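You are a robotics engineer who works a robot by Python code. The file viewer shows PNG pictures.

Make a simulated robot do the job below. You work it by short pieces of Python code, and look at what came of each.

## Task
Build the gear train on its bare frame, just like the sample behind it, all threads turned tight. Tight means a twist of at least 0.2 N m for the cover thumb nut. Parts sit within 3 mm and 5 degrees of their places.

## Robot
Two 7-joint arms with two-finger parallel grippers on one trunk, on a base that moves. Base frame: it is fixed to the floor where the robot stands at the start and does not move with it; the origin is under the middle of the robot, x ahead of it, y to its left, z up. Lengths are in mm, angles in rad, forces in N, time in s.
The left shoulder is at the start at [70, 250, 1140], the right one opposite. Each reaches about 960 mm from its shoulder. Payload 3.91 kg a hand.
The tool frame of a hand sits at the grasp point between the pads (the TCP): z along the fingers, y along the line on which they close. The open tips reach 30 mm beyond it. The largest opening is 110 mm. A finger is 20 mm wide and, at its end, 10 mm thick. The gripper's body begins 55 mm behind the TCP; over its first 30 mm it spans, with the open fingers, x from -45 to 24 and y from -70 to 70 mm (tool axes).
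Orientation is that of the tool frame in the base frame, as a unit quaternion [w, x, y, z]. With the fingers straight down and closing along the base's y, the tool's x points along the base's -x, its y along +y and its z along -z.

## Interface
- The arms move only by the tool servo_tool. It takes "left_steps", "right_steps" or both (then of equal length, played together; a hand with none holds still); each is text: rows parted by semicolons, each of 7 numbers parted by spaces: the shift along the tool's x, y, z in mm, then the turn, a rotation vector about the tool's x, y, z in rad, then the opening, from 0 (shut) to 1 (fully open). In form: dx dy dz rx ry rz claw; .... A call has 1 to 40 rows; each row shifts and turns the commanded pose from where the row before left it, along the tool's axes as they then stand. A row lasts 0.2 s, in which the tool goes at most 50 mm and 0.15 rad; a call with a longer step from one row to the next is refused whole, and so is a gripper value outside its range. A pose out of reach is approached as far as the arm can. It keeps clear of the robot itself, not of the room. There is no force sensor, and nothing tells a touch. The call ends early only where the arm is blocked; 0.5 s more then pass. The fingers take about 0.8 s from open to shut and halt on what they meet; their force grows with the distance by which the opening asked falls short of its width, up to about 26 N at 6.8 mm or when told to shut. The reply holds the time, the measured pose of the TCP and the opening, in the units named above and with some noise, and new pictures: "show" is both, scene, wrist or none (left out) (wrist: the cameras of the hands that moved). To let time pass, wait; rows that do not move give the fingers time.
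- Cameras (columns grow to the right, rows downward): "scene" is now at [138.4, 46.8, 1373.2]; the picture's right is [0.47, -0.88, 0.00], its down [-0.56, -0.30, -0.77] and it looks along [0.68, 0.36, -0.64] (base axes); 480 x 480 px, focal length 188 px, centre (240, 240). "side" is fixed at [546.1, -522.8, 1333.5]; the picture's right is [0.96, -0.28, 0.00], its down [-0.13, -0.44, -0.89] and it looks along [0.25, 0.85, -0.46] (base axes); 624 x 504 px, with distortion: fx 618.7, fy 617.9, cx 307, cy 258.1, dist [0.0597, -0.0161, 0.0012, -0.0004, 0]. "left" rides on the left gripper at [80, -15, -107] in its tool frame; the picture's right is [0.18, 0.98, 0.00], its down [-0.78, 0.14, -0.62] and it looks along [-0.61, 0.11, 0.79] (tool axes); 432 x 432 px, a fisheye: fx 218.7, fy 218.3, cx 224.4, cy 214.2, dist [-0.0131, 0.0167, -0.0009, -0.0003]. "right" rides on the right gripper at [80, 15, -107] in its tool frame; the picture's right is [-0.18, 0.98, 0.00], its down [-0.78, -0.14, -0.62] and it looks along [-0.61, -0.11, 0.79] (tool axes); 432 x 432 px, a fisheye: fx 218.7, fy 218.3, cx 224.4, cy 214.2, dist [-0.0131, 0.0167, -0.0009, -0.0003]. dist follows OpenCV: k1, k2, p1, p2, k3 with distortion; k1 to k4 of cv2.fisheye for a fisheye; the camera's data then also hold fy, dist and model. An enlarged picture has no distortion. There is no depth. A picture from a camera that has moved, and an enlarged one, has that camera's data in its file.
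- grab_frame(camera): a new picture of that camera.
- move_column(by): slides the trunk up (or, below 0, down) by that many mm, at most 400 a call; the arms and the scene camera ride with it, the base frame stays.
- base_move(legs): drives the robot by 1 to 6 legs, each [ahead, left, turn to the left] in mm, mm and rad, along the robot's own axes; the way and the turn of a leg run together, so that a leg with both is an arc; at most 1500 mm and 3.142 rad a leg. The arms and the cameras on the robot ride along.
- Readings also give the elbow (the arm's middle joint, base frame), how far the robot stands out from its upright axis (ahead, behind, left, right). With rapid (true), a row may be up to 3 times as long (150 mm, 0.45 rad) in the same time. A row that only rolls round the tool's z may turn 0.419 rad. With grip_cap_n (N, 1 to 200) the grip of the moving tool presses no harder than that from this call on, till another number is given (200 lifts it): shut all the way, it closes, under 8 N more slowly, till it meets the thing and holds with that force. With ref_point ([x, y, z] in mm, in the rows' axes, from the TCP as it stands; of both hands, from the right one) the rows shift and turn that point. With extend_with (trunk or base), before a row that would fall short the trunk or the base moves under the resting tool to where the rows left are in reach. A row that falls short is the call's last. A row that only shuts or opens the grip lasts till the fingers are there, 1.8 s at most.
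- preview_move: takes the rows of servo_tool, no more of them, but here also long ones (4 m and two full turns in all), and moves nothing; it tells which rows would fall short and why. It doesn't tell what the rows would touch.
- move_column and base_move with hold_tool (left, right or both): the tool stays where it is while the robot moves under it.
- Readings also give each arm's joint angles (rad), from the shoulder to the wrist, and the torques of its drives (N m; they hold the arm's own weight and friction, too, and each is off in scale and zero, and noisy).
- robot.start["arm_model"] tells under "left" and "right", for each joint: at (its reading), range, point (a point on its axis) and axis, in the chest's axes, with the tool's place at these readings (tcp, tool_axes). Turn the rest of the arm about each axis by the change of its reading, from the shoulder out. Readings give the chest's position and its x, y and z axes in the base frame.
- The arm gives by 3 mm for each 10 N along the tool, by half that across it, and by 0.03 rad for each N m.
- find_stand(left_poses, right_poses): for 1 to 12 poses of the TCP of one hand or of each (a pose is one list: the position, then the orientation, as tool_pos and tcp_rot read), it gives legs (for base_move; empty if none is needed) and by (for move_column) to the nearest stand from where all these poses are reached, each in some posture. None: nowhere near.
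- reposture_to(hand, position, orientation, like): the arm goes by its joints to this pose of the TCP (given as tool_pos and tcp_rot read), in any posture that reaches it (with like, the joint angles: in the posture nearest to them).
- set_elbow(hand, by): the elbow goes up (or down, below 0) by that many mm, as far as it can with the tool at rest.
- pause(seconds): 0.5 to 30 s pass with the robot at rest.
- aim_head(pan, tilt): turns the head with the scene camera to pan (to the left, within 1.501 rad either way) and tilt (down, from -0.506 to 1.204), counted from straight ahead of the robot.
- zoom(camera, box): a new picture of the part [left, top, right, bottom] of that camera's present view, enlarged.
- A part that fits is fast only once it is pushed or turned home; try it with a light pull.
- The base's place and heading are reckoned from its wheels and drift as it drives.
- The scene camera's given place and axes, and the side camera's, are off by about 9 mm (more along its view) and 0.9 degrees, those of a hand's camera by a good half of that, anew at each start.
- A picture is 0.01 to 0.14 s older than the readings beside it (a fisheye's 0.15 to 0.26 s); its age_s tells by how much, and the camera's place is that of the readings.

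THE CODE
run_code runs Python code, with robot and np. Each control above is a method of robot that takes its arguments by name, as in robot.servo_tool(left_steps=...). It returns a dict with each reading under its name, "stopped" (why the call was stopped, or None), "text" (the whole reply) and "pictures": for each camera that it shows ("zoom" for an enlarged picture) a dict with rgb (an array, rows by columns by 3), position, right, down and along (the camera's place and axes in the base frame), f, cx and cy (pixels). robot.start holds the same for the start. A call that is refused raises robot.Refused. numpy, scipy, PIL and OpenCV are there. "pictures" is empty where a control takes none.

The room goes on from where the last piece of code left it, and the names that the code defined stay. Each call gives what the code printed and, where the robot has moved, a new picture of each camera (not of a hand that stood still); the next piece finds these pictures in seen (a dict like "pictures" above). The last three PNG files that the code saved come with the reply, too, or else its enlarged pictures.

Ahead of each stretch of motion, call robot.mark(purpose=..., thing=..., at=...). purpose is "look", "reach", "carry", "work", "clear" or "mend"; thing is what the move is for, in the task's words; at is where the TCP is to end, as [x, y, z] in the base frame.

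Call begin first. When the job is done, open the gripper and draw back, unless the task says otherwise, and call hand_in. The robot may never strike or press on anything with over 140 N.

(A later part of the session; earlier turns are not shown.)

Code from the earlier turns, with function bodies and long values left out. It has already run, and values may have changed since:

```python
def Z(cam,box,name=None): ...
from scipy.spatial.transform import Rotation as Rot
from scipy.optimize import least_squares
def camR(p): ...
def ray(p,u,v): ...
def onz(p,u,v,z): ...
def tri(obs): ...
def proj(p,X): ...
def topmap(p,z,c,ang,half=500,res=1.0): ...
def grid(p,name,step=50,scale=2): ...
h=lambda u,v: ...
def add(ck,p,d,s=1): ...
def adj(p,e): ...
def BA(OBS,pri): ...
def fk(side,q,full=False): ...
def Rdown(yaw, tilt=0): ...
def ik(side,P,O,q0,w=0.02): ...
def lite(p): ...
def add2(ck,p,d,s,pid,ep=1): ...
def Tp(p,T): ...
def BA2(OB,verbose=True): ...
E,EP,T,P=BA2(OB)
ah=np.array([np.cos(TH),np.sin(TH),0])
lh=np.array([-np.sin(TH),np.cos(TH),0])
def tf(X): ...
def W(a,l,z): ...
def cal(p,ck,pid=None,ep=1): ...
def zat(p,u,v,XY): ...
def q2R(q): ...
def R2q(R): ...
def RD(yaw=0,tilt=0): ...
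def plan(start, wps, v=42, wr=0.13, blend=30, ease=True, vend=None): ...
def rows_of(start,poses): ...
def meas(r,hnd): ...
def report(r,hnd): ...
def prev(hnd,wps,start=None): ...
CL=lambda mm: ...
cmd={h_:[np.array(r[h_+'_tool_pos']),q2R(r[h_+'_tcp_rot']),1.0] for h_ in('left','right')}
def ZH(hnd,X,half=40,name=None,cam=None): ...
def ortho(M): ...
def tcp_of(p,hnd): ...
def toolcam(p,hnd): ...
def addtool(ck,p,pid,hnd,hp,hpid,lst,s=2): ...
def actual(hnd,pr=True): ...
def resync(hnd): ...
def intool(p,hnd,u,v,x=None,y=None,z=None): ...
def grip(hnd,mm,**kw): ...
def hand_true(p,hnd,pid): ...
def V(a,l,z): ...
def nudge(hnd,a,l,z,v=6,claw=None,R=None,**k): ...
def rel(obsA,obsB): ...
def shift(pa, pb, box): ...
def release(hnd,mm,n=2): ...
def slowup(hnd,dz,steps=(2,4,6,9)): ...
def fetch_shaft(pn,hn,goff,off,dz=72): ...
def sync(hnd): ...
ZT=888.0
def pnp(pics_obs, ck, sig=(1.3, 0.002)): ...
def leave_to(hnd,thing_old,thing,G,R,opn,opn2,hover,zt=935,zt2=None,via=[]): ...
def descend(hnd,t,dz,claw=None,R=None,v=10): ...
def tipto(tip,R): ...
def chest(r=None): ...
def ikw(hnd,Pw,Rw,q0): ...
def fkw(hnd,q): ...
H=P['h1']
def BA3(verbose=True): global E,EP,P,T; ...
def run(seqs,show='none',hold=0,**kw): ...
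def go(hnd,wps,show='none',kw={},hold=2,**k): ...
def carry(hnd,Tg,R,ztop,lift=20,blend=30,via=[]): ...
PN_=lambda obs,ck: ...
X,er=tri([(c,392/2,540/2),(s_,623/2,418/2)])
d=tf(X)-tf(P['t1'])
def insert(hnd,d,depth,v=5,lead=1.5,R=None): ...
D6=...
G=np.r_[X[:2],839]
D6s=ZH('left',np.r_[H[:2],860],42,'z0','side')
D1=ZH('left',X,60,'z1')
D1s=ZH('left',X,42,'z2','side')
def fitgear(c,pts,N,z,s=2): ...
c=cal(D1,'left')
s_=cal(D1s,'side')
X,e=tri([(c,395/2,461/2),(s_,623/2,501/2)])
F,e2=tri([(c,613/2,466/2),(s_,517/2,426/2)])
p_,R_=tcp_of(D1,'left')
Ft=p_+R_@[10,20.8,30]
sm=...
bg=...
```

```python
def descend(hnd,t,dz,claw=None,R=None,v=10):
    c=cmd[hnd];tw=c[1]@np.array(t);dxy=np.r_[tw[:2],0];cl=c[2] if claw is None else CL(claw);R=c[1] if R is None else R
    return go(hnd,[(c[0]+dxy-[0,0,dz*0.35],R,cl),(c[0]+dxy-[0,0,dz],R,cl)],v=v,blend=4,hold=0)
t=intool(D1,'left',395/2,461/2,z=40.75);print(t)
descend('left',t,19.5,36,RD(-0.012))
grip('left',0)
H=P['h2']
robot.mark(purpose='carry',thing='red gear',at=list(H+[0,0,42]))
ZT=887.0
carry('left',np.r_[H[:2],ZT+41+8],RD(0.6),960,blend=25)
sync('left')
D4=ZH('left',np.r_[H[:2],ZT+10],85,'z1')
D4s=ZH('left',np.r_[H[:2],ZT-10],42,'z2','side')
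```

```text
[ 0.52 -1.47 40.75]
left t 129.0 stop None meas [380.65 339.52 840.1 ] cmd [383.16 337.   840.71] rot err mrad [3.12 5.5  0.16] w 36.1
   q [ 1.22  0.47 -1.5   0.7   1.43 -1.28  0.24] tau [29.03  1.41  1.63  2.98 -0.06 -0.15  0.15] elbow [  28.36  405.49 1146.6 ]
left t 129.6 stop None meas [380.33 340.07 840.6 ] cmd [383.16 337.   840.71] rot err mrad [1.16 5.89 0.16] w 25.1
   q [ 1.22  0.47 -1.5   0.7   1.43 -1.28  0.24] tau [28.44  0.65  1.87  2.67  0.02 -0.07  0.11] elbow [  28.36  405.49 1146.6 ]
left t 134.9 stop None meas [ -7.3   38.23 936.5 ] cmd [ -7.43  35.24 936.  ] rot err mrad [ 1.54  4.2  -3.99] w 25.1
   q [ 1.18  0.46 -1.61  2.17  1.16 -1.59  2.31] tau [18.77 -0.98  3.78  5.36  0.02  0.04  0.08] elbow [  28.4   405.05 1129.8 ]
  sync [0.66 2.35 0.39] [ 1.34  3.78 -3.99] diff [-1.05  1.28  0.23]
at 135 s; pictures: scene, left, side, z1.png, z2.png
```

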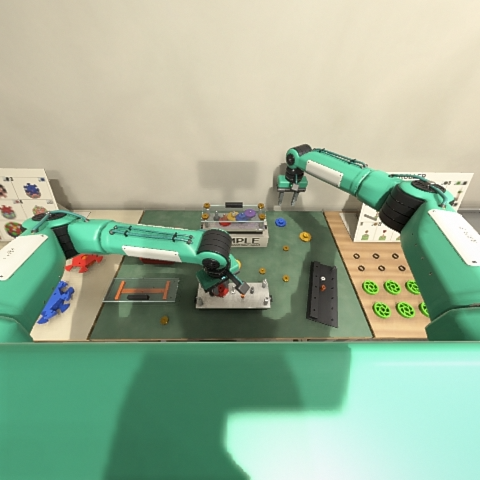

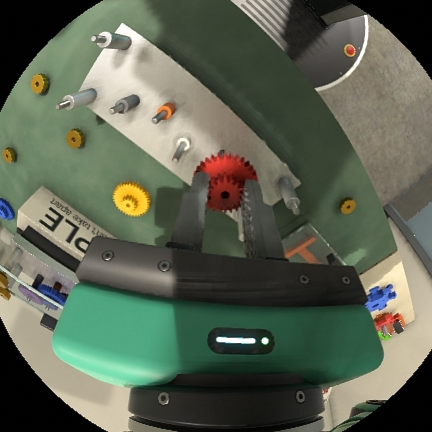

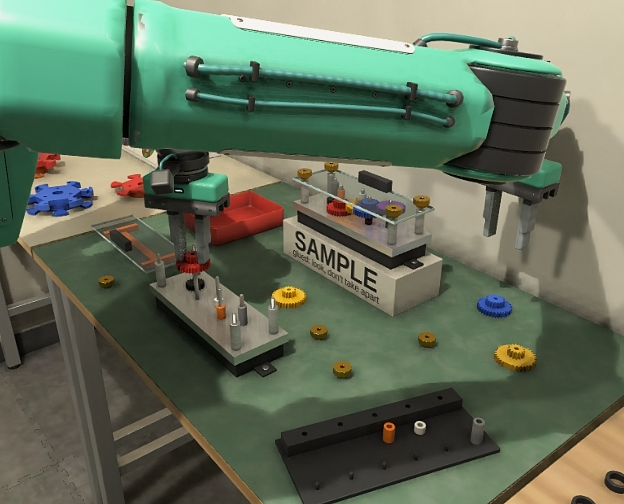

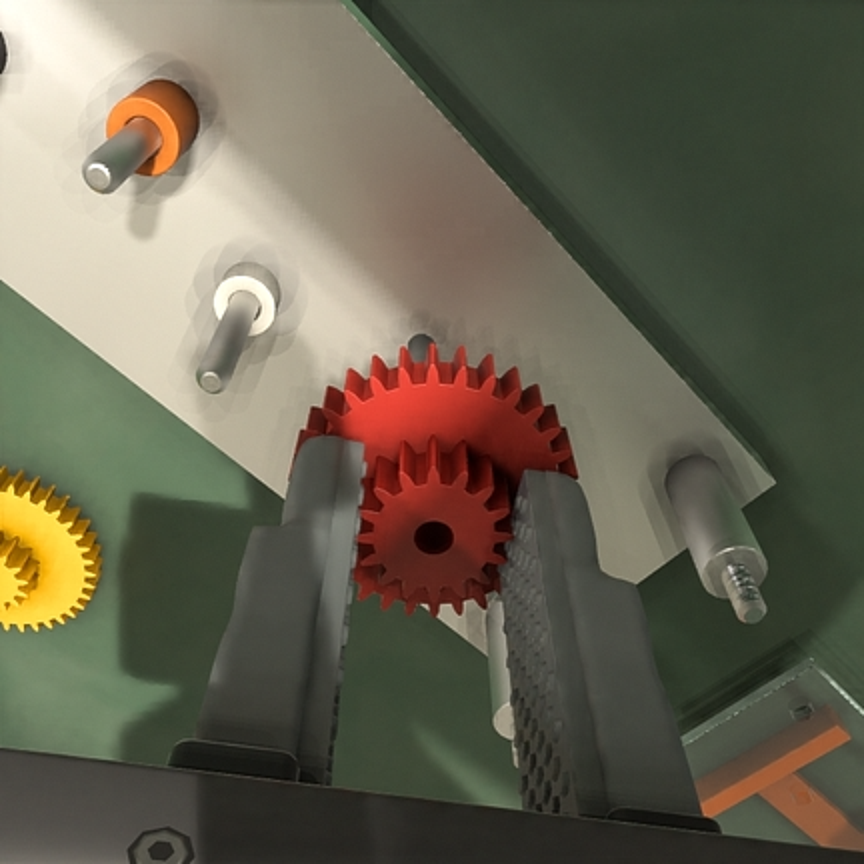

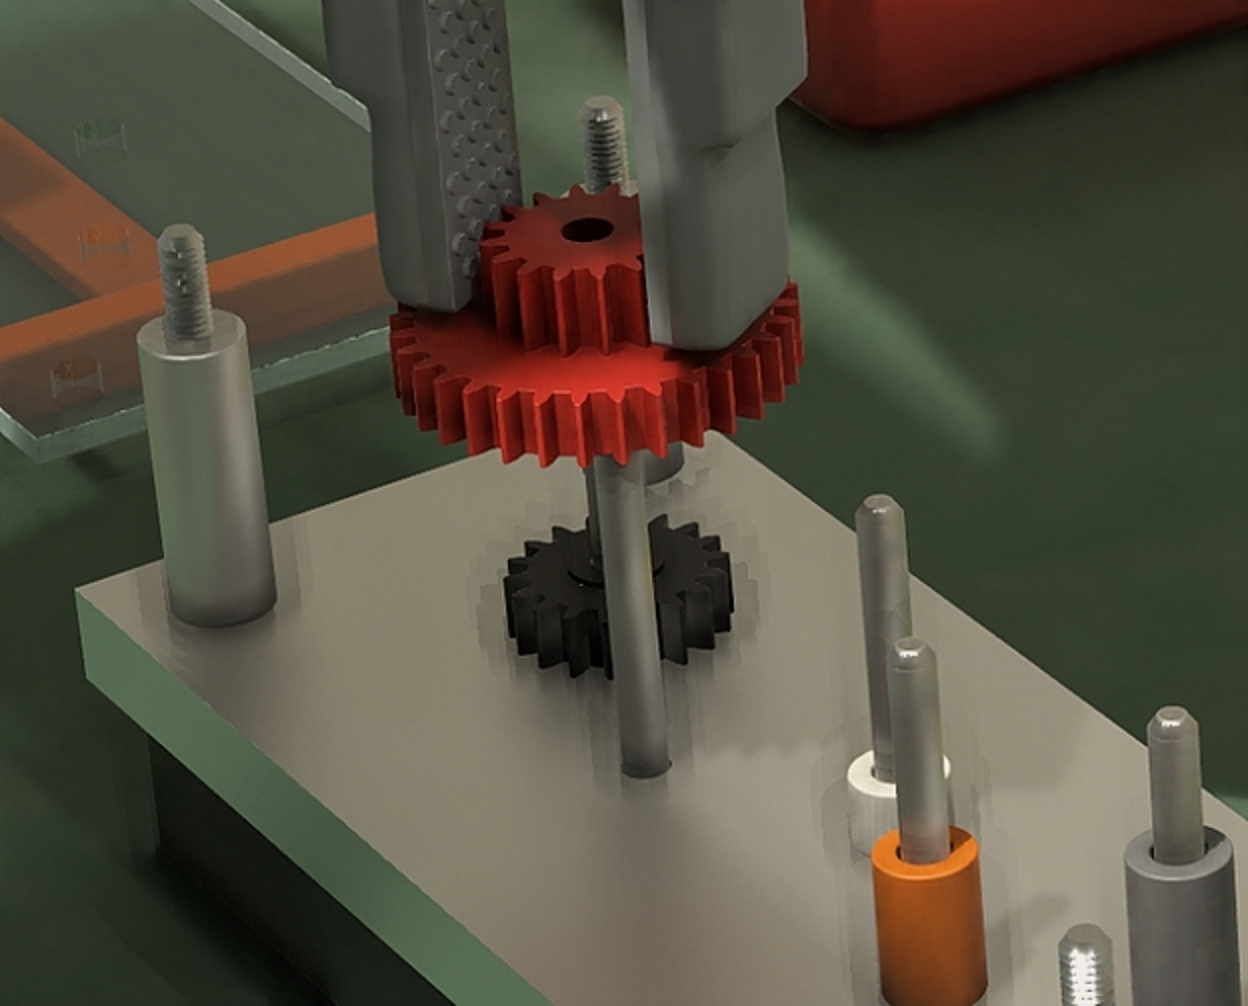

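```python
e=PN_([(D4,P['t3'],210/2,382/2),(D4,P['t4'],97.5/2,177/2),(D4,P['sFL'],752/2,612/2),(D4,P['cFL'],776/2,482/2)],'left');c=adj(D4,e);s_=cal(D4s,'side')
X,er=tri([(c,433/2,537.5/2),(s_,587/2,229/2)]);d=tf(X)-tf(P['t2']);print(d,er)
p_,R_=tcp_of(adj(D4,e-E['left']),'left');print('in tool',R_.T@(X-p_))
_,phs=fitgear(c,[(434,465),(402,470),(377,487),(361,511),(465,470),(491,487),(507,512),(433,604),(405,601),(381,587),(461,601),(486,587)],16,X[2])
_,phr=fitgear(c,[(433,363),(402,367),(372,375),(346,390),(324,410),(465,365),(494,373),(520,387),(544,405),(562,430),(435,617),(410,615),(387,612),(459,613),(483,608)],32,X[2]-10.5)
_,phr2=fitgear(s_,[(585,468),(544,467),(506,464),(472,455),(442,444),(420,431),(624,466),(664,458),(701,447),(734,433),(762,419)],32,X[2]-19.5)
_,phk=fitgear(s_,[(573,677),(541,668),(518,652),(683,664),(713,649),(610,680),(507,634),(729,631)],18,838.4)
_,phk2=fitgear(s_,[(559,526),(529,539),(510,557),(505,578),(516,597),(539,610),(666,514),(696,522),(719,536),(731,556),(726,577),(709,596),(680,610)],18,847.2)
def mesh(A,phA,NA,B,phB,NB):
    v=tf(B)-tf(A);th=np.degrees(np.arctan2(v[1],v[0]));pA,pB=360/NA,360/NB
    s=((th-phA)/pA+(th+180-phB)/pB-0.5+0.5)%1-0.5;print('  mesh error %.2f pitch; turn B by %.2f deg; dist %.2f'%(s,s*pB,np.hypot(v[0],v[1])));return np.radians(s*pB)
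mesh(P['h1'],phk,18,P['h2'],phr,32);mesh(P['h1'],phk2,18,P['h2'],phr2,32)
```

```text
pnp [ 1.99 -0.52 -1.77] [ 0.01 -0.54 -1.05] res [ 0.2  -0.57 -0.07 -0.23  0.56  0.77 -0.38  0.11]
[ 0.04  3.18 27.31] [0.2 0.2]
in tool [-1.46 -0.08 22.84]
  gear [ -7.66  38.48 914.52] R 13.42 rms 0.30 phase -0.82 (pitch 22.50, coh 0.87)
  gear [ -8.26  38.09 904.02] R 25.13 rms 0.21 phase -0.09 (pitch 11.25, coh 0.93)
  gear [ -7.92  37.13 895.02] R 24.94 rms 0.15 phase -0.12 (pitch 11.25, coh 0.98)
  gear [  8.43  69.62 838.4 ] R 14.78 rms 0.14 phase -5.74 (pitch 20.00, coh 0.96)
  gear [  8.55  68.98 847.2 ] R 14.82 rms 0.21 phase -6.48 (pitch 20.00, coh 0.82)
  mesh error -0.20 pitch; turn B by -2.21 deg; dist 37.82
  mesh error -0.16 pitch; turn B by -1.77 deg; dist 37.82
at 135 s; pictures: none, as the robot has not moved
```

```python
def Rz(a): return Rot.from_euler('z',a).as_matrix()
def insert(hnd,d,depth,v=5,lead=1.5,dyaw=0,R=None):
    c0_=cmd[hnd][0].copy();R_=Rz(dyaw)@cmd[hnd][1] if R is None else R;cl=cmd[hnd][2]
    p1_=c0_+V(-d[0],-d[1],-d[2]+lead);p2_=c0_+V(-d[0],-d[1],-d[2]-depth)
    s=plan(cmd[hnd],[(p1_,R_,cl)],v=5,ease=False);s=s+[s[-1]]
    s+=plan(s[-1],[(p2_,R_,cl)],v=v,ease=False)
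    return run({hnd:s},hold=2)
r=insert('left',np.array([-0.1,3.0,7.5]),20,v=5,lead=2.5,dyaw=np.radians(-2.0))
D6=ZH('left',np.r_[H[:2],ZT],55,'z1')
D6s=ZH('left',np.r_[H[:2],ZT-20],42,'z2','side')
```

```text
left t 137.5 stop None meas [ -7.16  36.13 909.1 ] cmd [ -6.67  34.59 908.89] rot err mrad [0.14 0.44 0.9 ] w 25.1
   q [ 1.15  0.46 -1.65  2.14  1.1  -1.56  2.27] tau [19.27 -0.9   4.18  6.36  0.06  0.01  0.08] elbow [  19.76  407.39 1113.3 ]
at 138 s; pictures: scene, left, side, z1.png, z2.png
```

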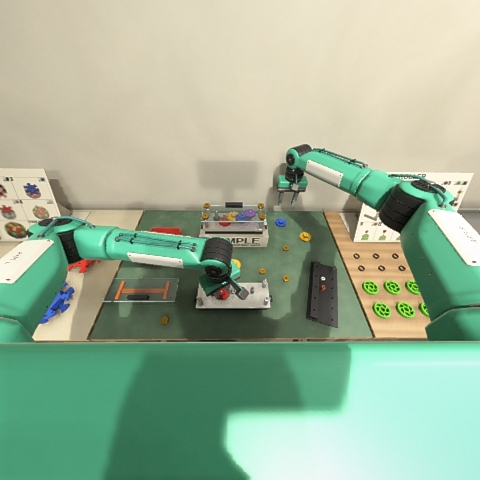

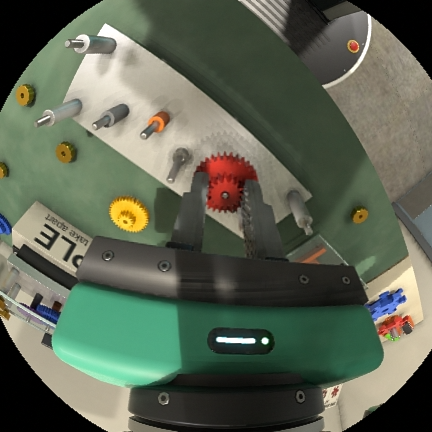

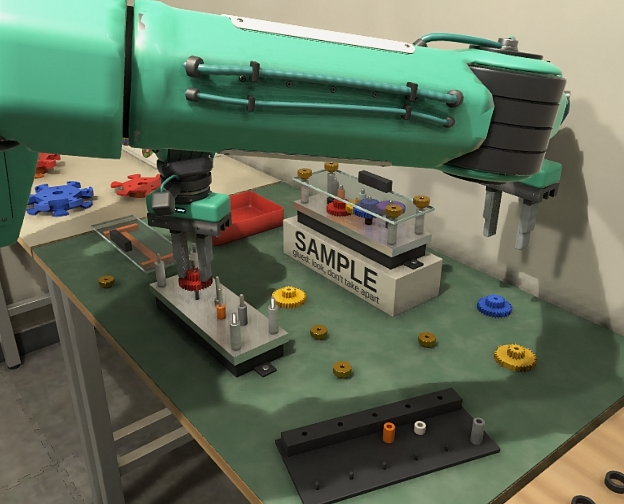

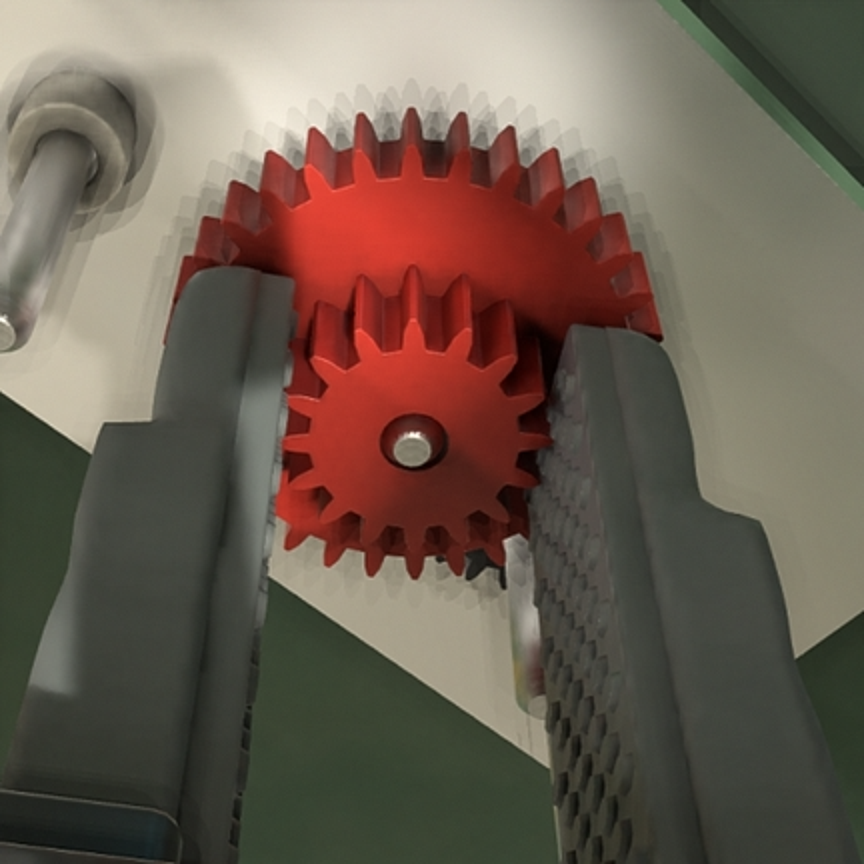

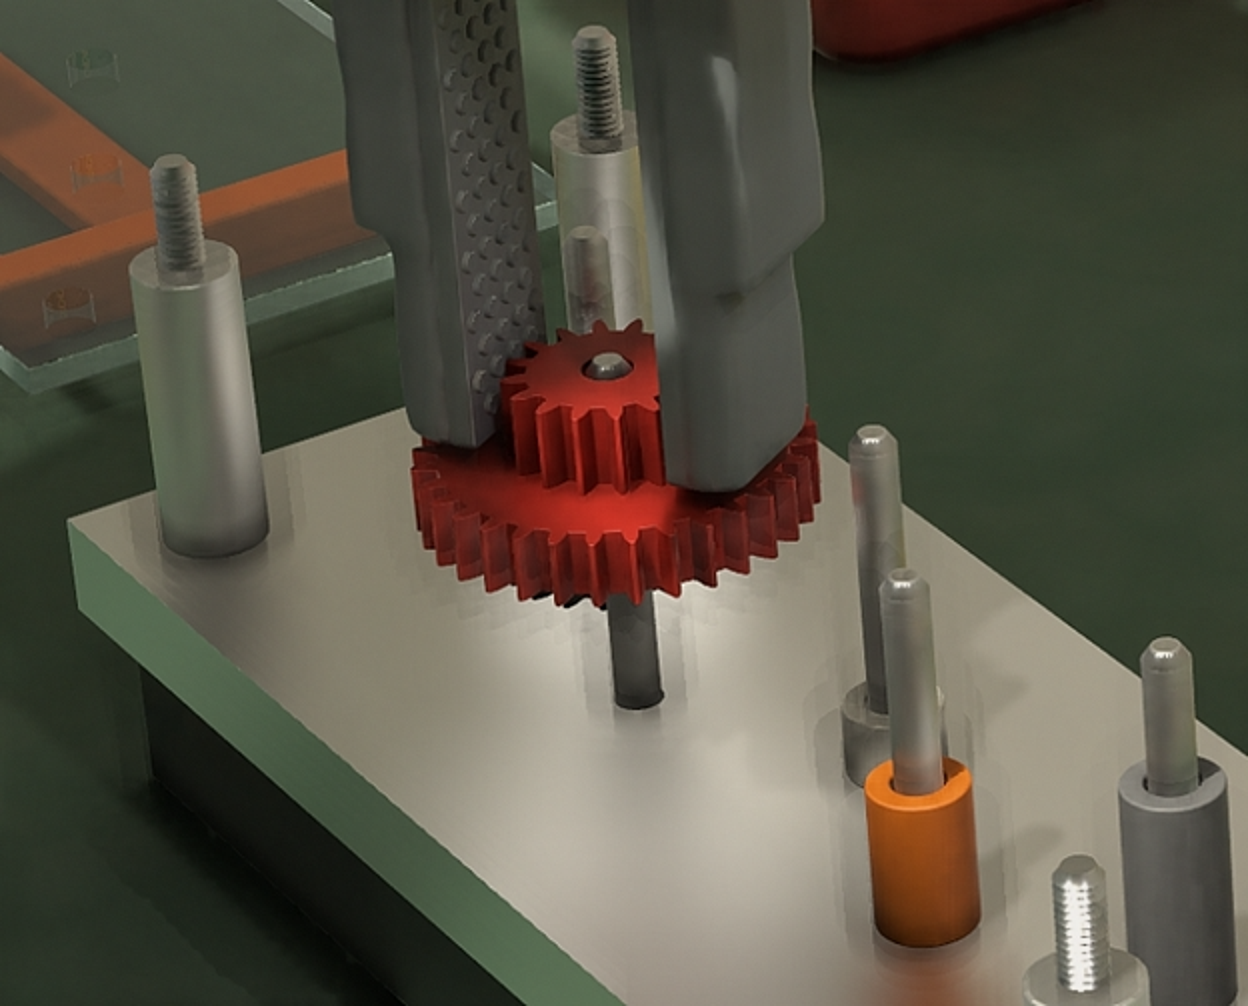

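```python
r=nudge('left',0,0,-27.5,v=8)
D6=ZH('left',np.r_[H[:2],860],55,'z1')
D6s=ZH('left',np.r_[H[:2],ZT-20],42,'z2','side')
```

```text
left t 139.2 stop None meas [ -8.29  36.26 882.7 ] cmd [ -6.67  34.59 881.39] rot err mrad [-4.21  4.05  0.91] w 25.1
   q [ 1.11  0.46 -1.68  2.1   1.06 -1.52  2.25] tau [19.15 -0.13  3.3   5.25 -0.38 -0.66  0.12] elbow [  11.77  403.77 1101.7 ]
at 139 s; pictures: scene, left, side, z1.png, z2.png
```

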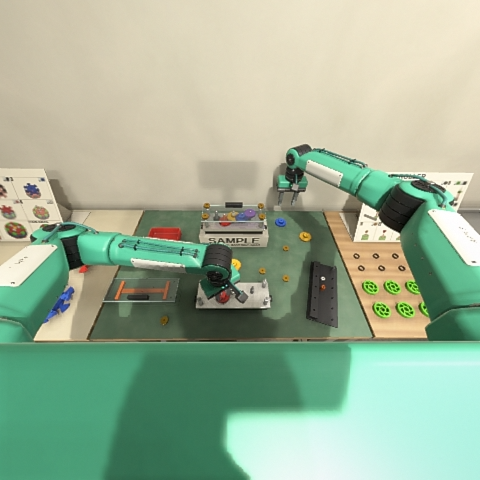

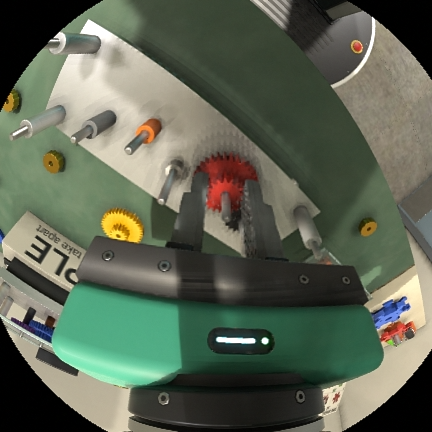

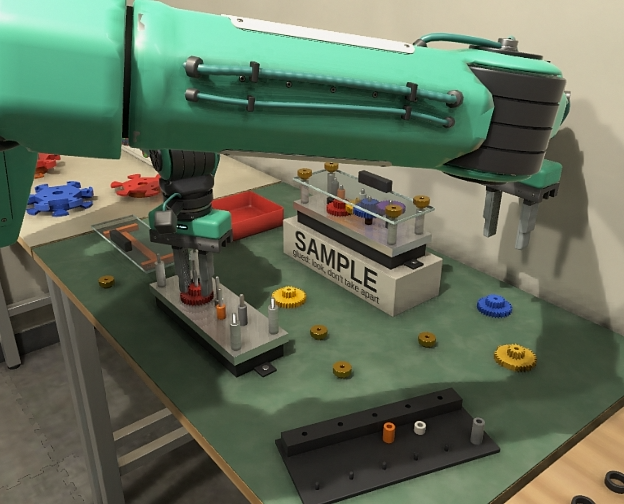

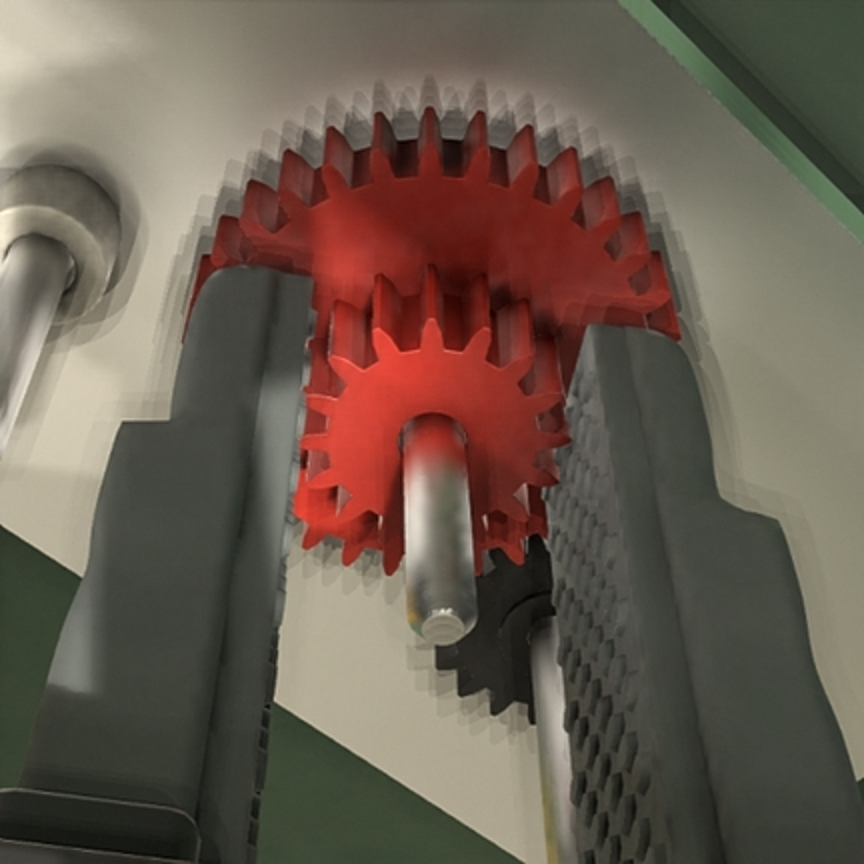

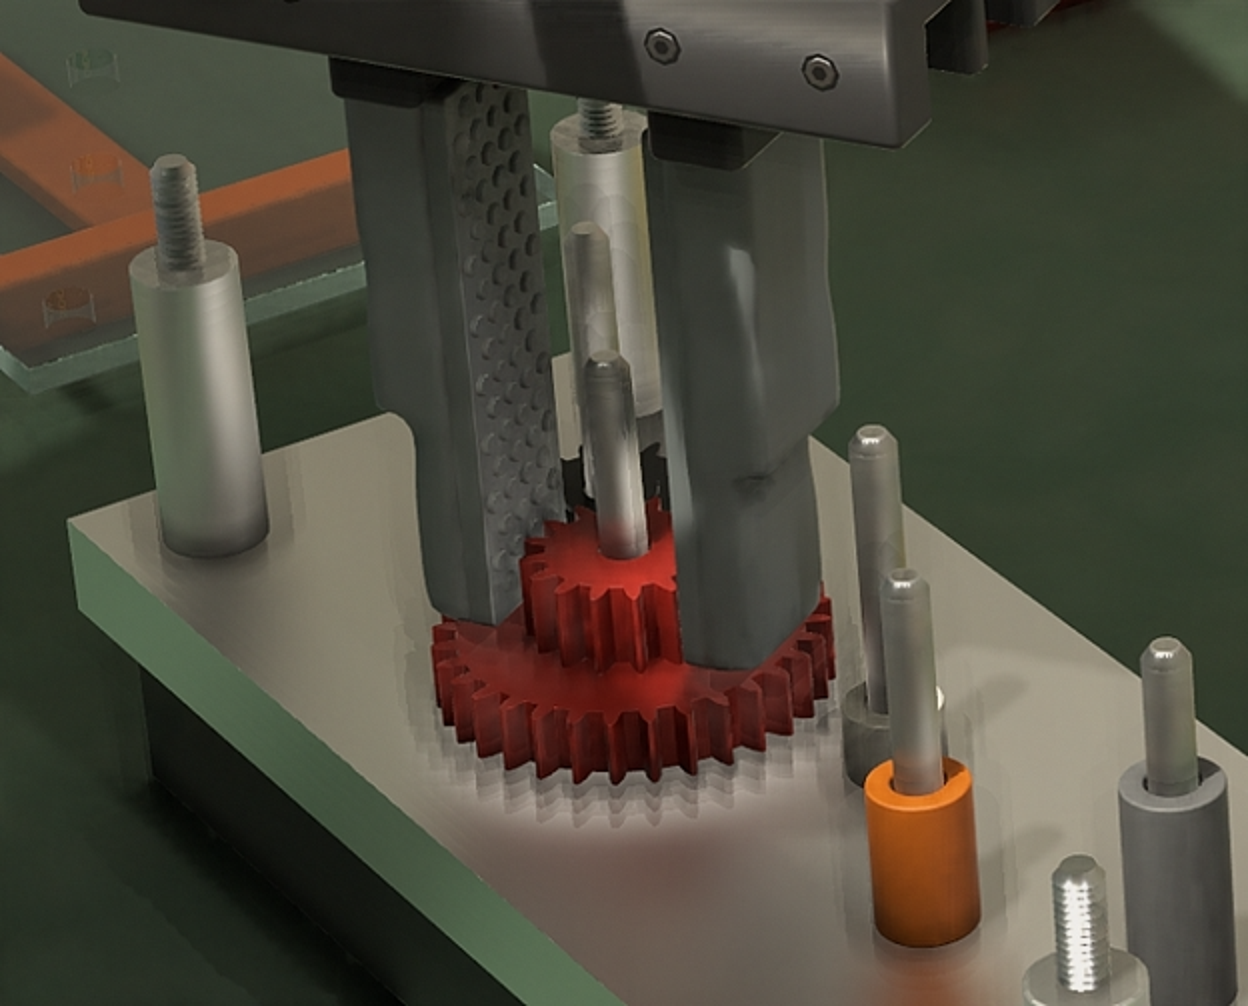

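```python
X=P['yel'];G=np.r_[X[:2],840]
leave_to('left','red gear','yellow gear',G,RD(0.6),32,38,20,zt=935,zt2=925)
D1=ZH('left',X,60,'z1')
D1s=ZH('left',X,42,'z2','side')
D1f=ZH('left',np.r_[P['h2'][:2],860],42,'z3','side')
```

```text
left t 139.8 stop None meas [ -6.75  37.15 882.8 ] cmd [ -6.67  34.59 881.39] rot err mrad [-3.28 -5.9   2.69] w 32.1
   q [ 1.1   0.46 -1.68  2.1   1.05 -1.52  2.25] tau [19.37 -1.7   3.35  6.62 -0.06 -0.13  0.17] elbow [  11.14  406.81 1101.6 ]
left t 142.3 stop None meas [137.59  -0.81 861.3 ] cmd [140.23  -1.37 860.  ] rot err mrad [-1.76 -2.21  0.48] w 37.3
   q [ 1.15  0.32 -1.61  1.64  1.15 -1.43  1.96] tau [23.59 -1.77  4.91  5.69 -0.06 -0.06  0.16] elbow [  38.12  353.69 1112.9 ]
  sync [-2.66 -0.47  0.59] [-0.33 -2.13  0.78] diff [0.05 2.06 1.42]
at 142 s; pictures: scene, left, side, z1.png, z2.png, z3.png
```

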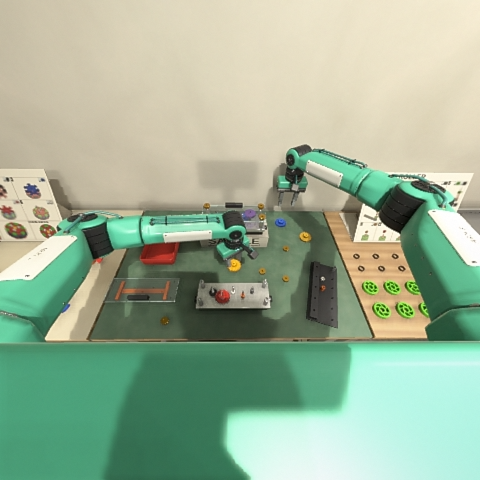

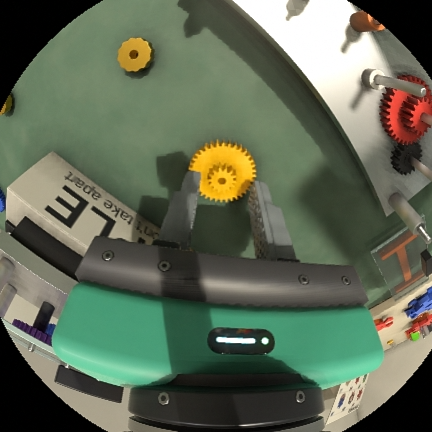

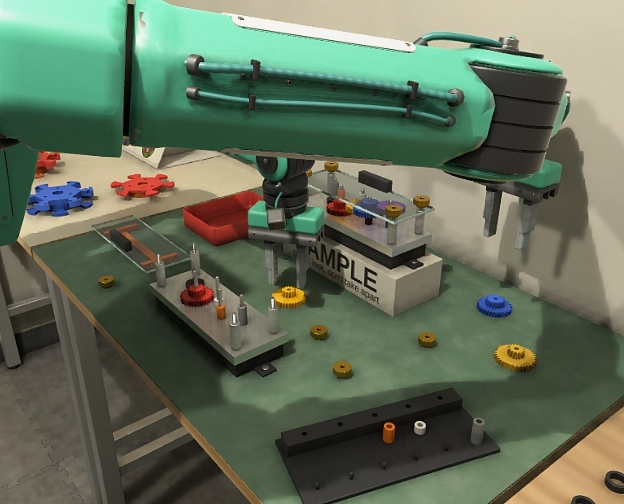

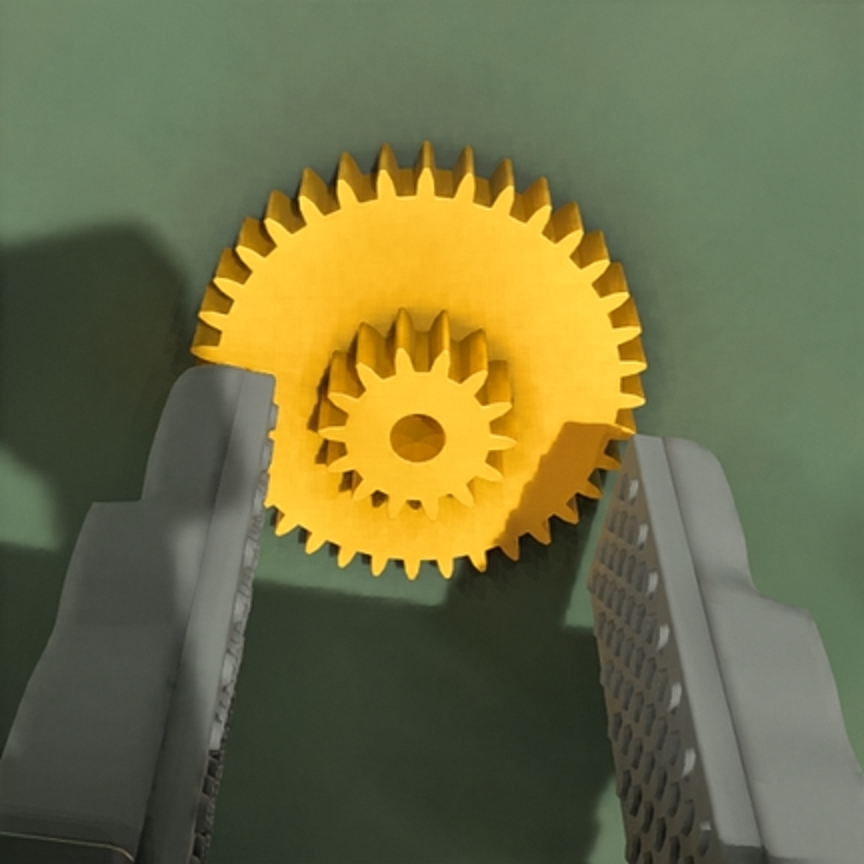

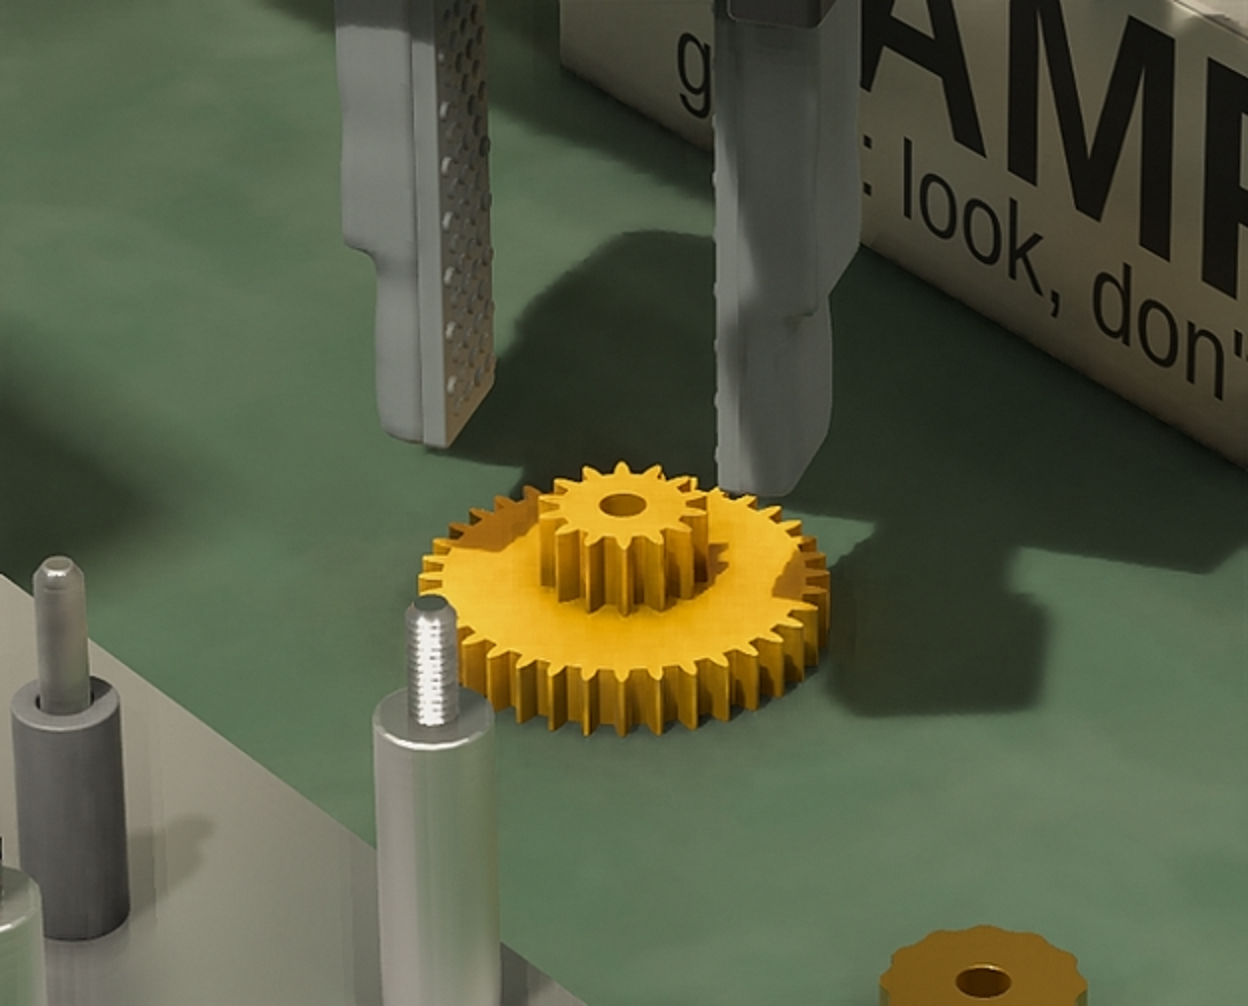

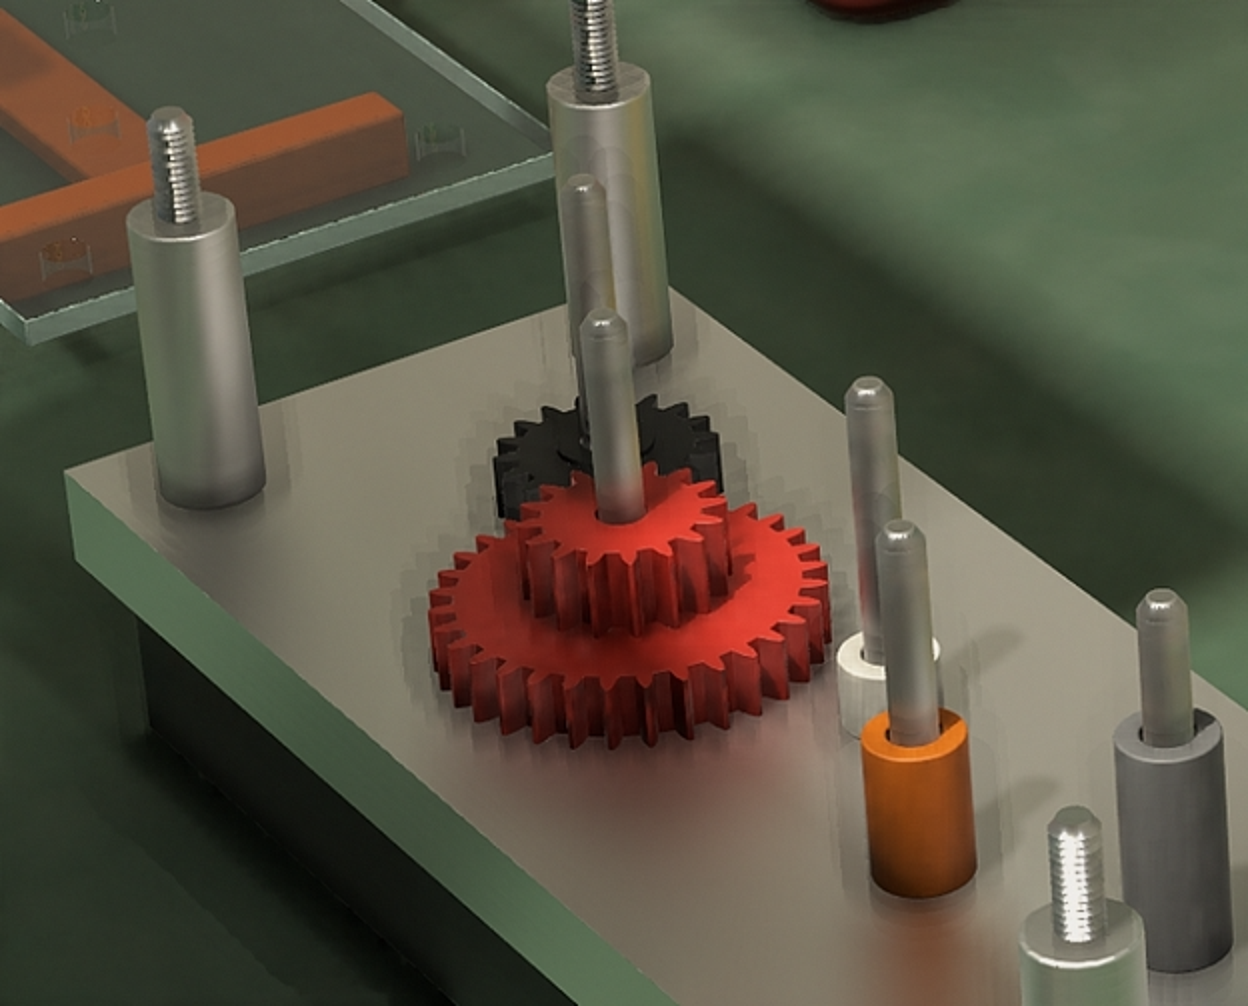

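```python
c=cal(D1,'left');s_=cal(D1s,'side')
X,e=tri([(c,417.5/2,438/2),(s_,623/2,504/2)]);F,e2=tri([(c,633/2,434/2),(s_,445/2,448/2)]);p_,R_=tcp_of(D1,'left')
print(tf(X),e,'in tool',R_.T@(X-p_),R_.T@(F-p_),e2)
sm=[(401,349),(444,351),(485,371),(511,403),(516,442),(502,478),(471,505),(432,518),(392,516),(356,499),(329,469),(319,432),(330,395),(359,364)]
bg=[(426,169),(383,172),(341,181),(302,198),(267,220),(238,246),(214,278),(200,313),(193,351),(470,174),(511,186),(549,204),(582,230),(609,260),(629,293),(641,329),(645,365),(643,402),(412,579),(378,576),(447,578),(482,572),(343,567)]
z=P['yel'][2]
_,phs=fitgear(c,sm,14,z);_,phb=fitgear(c,bg,36,z-10.5)
sf=cal(D1f,'side')
Xr,phrs=fitgear(sf,[(627,563),(591,563),(558,558),(533,546),(520,530),(663,557),(695,548),(718,534),(728,516),(725,498),(710,482),(685,471),(655,461),(539,490),(556,476)],16,858.4)
fitgear(sf,[(612,749),(574,749),(537,744),(504,735),(476,721),(650,746),(689,739),(725,729),(759,715)],32,838.4)
pitch=360/14;yaw0=np.degrees(0.6)
dy=((phs+pitch/2-90-yaw0)+pitch/2)%pitch-pitch/2;print('turn',dy)
Yyaw=0.6+np.radians(dy)
```

```text
[138.31  -4.82 820.98] [0.5 0.5] in tool [ 0.56 -2.04 38.9 ] [11.13 19.58 28.13] [0.7 0.7]
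  gear [139.62  -4.22 818.63] R 11.40 rms 0.07 phase 2.74 (pitch 25.71, coh 0.99)
  gear [139.68  -4.19 808.13] R 27.75 rms 0.12 phase 2.59 (pitch 10.00, coh 0.99)
  gear [ -7.33  35.32 858.4 ] R 13.14 rms 0.40 phase 0.71 (pitch 22.50, coh 0.40)
  gear [ -7.64  35.81 838.4 ] R 24.86 rms 0.10 phase -1.64 (pitch 11.25, coh 0.98)
turn -5.927974608732637
at 142 s; pictures: none, as the robot has not moved
```

```python
t=intool(D1,'left',417.5/2,438/2,z=41.5);print(t)
descend('left',t,19.8,33,RD(Yyaw))
grip('left',0)
H=P['h3']
# yaw at which the yellow teeth mesh with the red small wheel
dy=mesh(P['h2'],-1.7,16,P['h3'],phb,36)
robot.mark(purpose='carry',thing='yellow gear',at=list(H+[0,0,52]))
carry('left',np.r_[H[:2],ZT+41+8],RD(Yyaw+dy),962,blend=22)
sync('left')
D4=ZH('left',np.r_[H[:2],ZT+10],85,'z1')
D4s=ZH('left',np.r_[H[:2],ZT-10],42,'z2','side')
```

```text
[-1.16 -2.3  41.5 ]
left t 143.2 stop None meas [139.86  -1.06 840.9 ] cmd [139.91  -3.09 840.79] rot err mrad [0.   0.   1.06] w 33.3
   q [ 1.13  0.31 -1.63  1.6   1.14 -1.4   1.84] tau [22.51 -2.74  4.6   5.26 -0.06  0.03  0.12] elbow [  34.55  351.45 1104.9 ]
left t 144.1 stop None meas [139.81   1.01 839.9 ] cmd [139.91  -3.09 840.79] rot err mrad [1.88 2.12 1.06] w 22.2
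   q [ 1.13  0.31 -1.63  1.6   1.14 -1.4   1.84] tau [23.02 -1.9   4.88  5.81 -0.01 -0.02  0.14] elbow [  37.91  347.97 1104.  ]
  mesh error -0.08 pitch; turn B by -0.85 deg; dist 39.37
left t 147.0 stop None meas [ 13.83   2.15 934.1 ] cmd [  9.16  -0.47 936.  ] rot err mrad [0.   0.   9.59] w 22.2
   q [ 1.2   0.37 -1.62  2.07  1.18 -1.58  2.2 ] tau [20.39 -1.57  4.66  5.53  0.02 -0.01  0.13] elbow [  40.79  372.42 1132.9 ]
  sync [ 4.11  1.41 -2.76] [ 2.11 -1.3   7.9 ] diff [1.12 2.42 1.72]
at 147 s; pictures: scene, left, side, z1.png, z2.png
```

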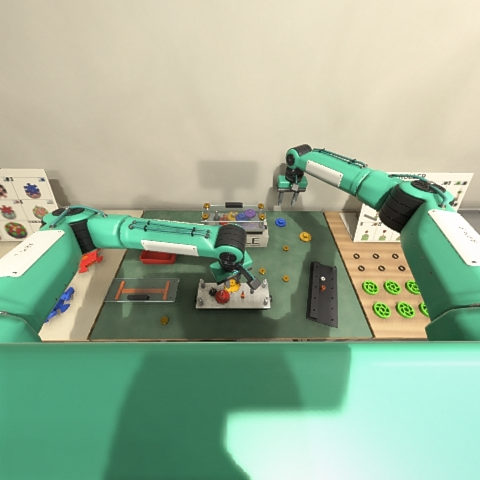

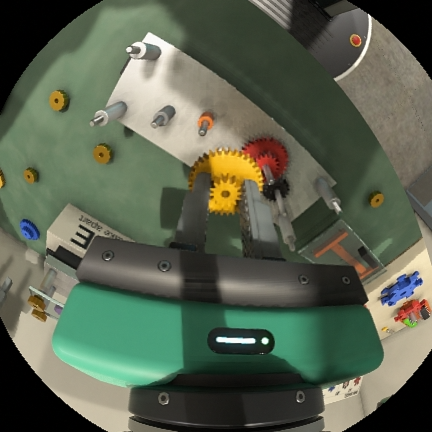

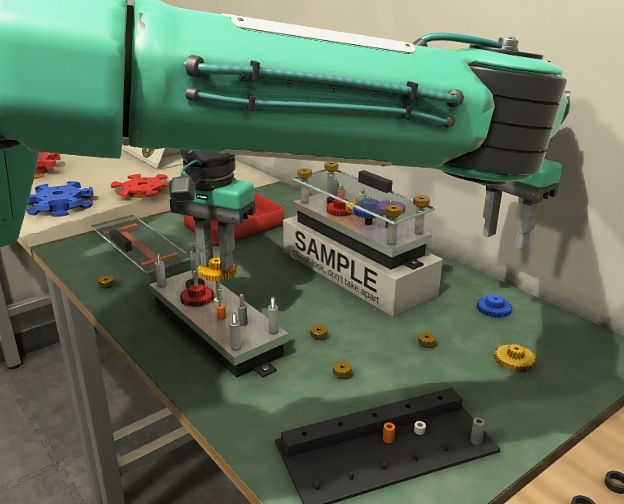

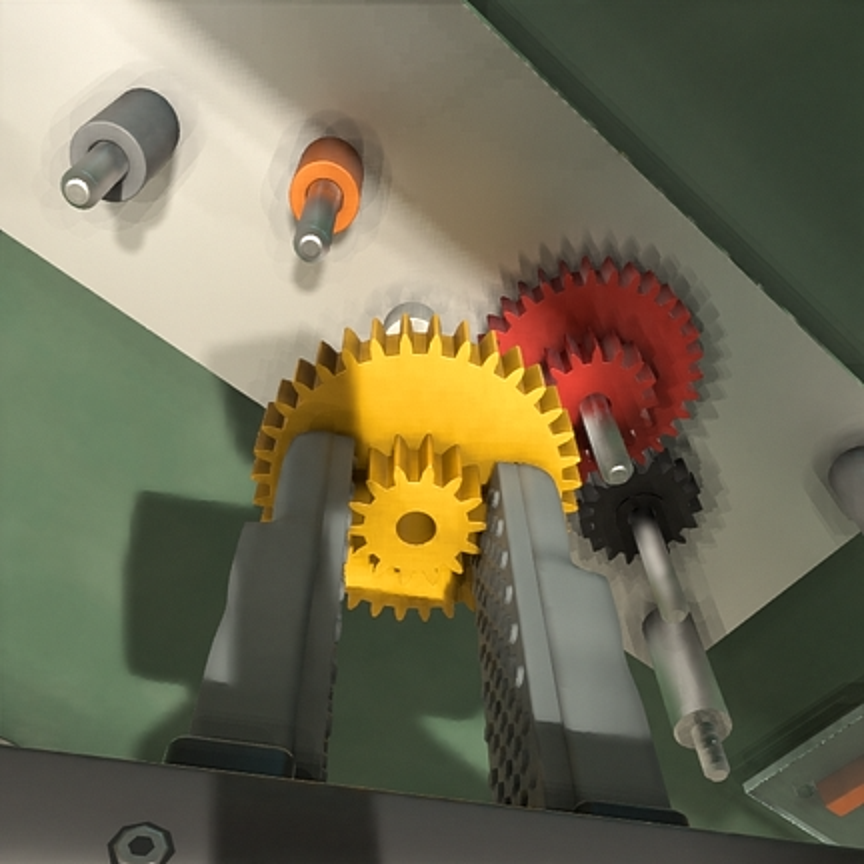

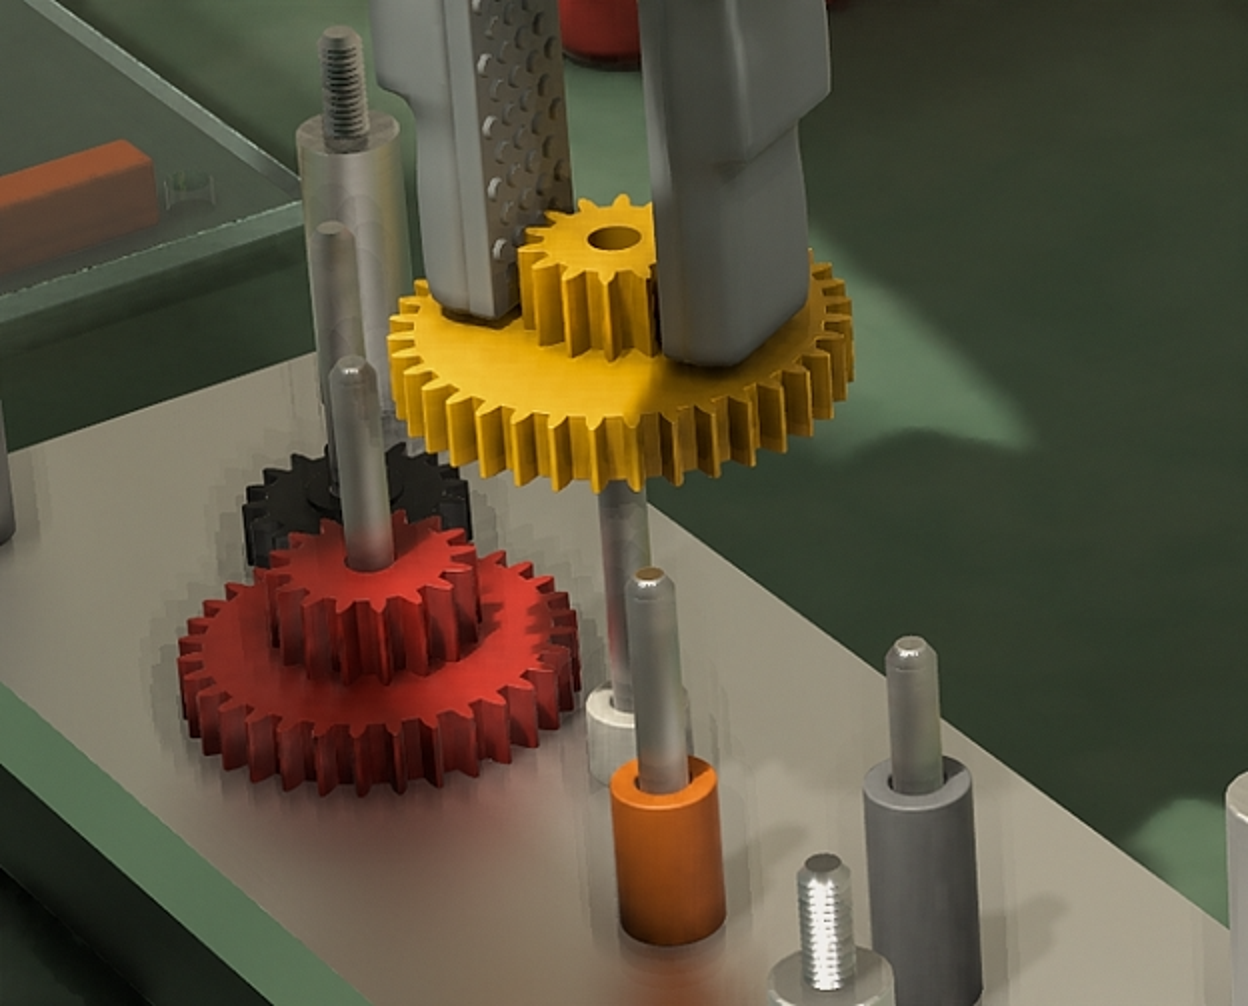

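```python
s_=cal(D4s,'side')
P['t5']=onz(s_,911/2,643/2,887.0);print(tf(P['t5']),tf(onz(s_,649/2,574/2,887))-tf(P['t4']),tf(onz(s_,351/2,361/2,887))-tf(P['t2']))
e=PN_([(D4,P['t5'],77/2,192/2),(D4,P['t4'],310/2,248/2),(D4,P['t2'],617/2,474/2),(D4,P['sBL'],717/2,774/2)],'left');c=adj(D4,e)
X,er=tri([(c,416/2,528/2),(s_,614/2,238/2)]);d=tf(X)-tf(P['t3']);print(d,er)
p_,R_=tcp_of(adj(D4,e-E['left']),'left');print('in tool',R_.T@(X-p_))
_,phy=fitgear(c,[(405,335),(437,335),(374,341),(467,343),(345,353),(496,354),(318,368),(521,371),(544,394),(560,419),(294,391),(277,417),(400,621),(425,620),(375,618),(450,617)],36,X[2]-10.5)
_,phy2=fitgear(s_,[(599,493),(559,491),(521,486),(486,477),(455,465),(639,492),(679,487),(717,478),(752,466),(784,452),(811,436)],36,X[2]-19.5)
_,phrs=fitgear(s_,[(378,610),(342,610),(309,604),(284,593),(270,578),(414,605),(446,596),(468,582),(477,563),(474,545),(461,530),(436,518),(404,511)],16,858.2)
_,phrs2=fitgear(c,[(597,347),(571,351),(549,365),(622,352),(643,367),(655,388),(657,410),(648,431)],16,858.2)
mesh(P['h2'],-1.7,16,P['h3'],phy,36);mesh(P['h2'],phrs,16,P['h3'],phy2,36);mesh(P['h2'],phrs2,16,P['h3'],phy2,36)
```

```text
[  9.46 -65.59 887.  ] [ 0.07  0.26 -0.  ] [ 0.13  1.03 -0.21]
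  pnp [ 2.39  1.98 -0.32] [ 0.99 -1.54  0.59] res [-0.09  1.04  0.1  -0.77  0.12 -0.34  0.38  0.43]
[ 3.59  3.67 24.37] [0. 0.]
in tool [-0.41  0.22 22.59]
  gear [ 12.5    3.41 900.86] R 27.90 rms 0.42 phase 2.19 (pitch 10.00, coh 0.79)
  gear [ 12.02   1.61 891.86] R 27.32 rms 0.09 phase 1.71 (pitch 10.00, coh 0.87)
  gear [ -7.02  35.23 858.2 ] R 12.90 rms 0.36 phase 0.09 (pitch 22.50, coh 0.37)
  gear [ -5.78  35.56 858.2 ] R 14.06 rms 0.13 phase -6.57 (pitch 22.50, coh 0.91)
  mesh error -0.04 pitch; turn B by -0.45 deg; dist 39.37
  mesh error -0.08 pitch; turn B by -0.76 deg; dist 39.37
  mesh error 0.22 pitch; turn B by 2.19 deg; dist 39.37
at 147 s; pictures: none, as the robot has not moved
```

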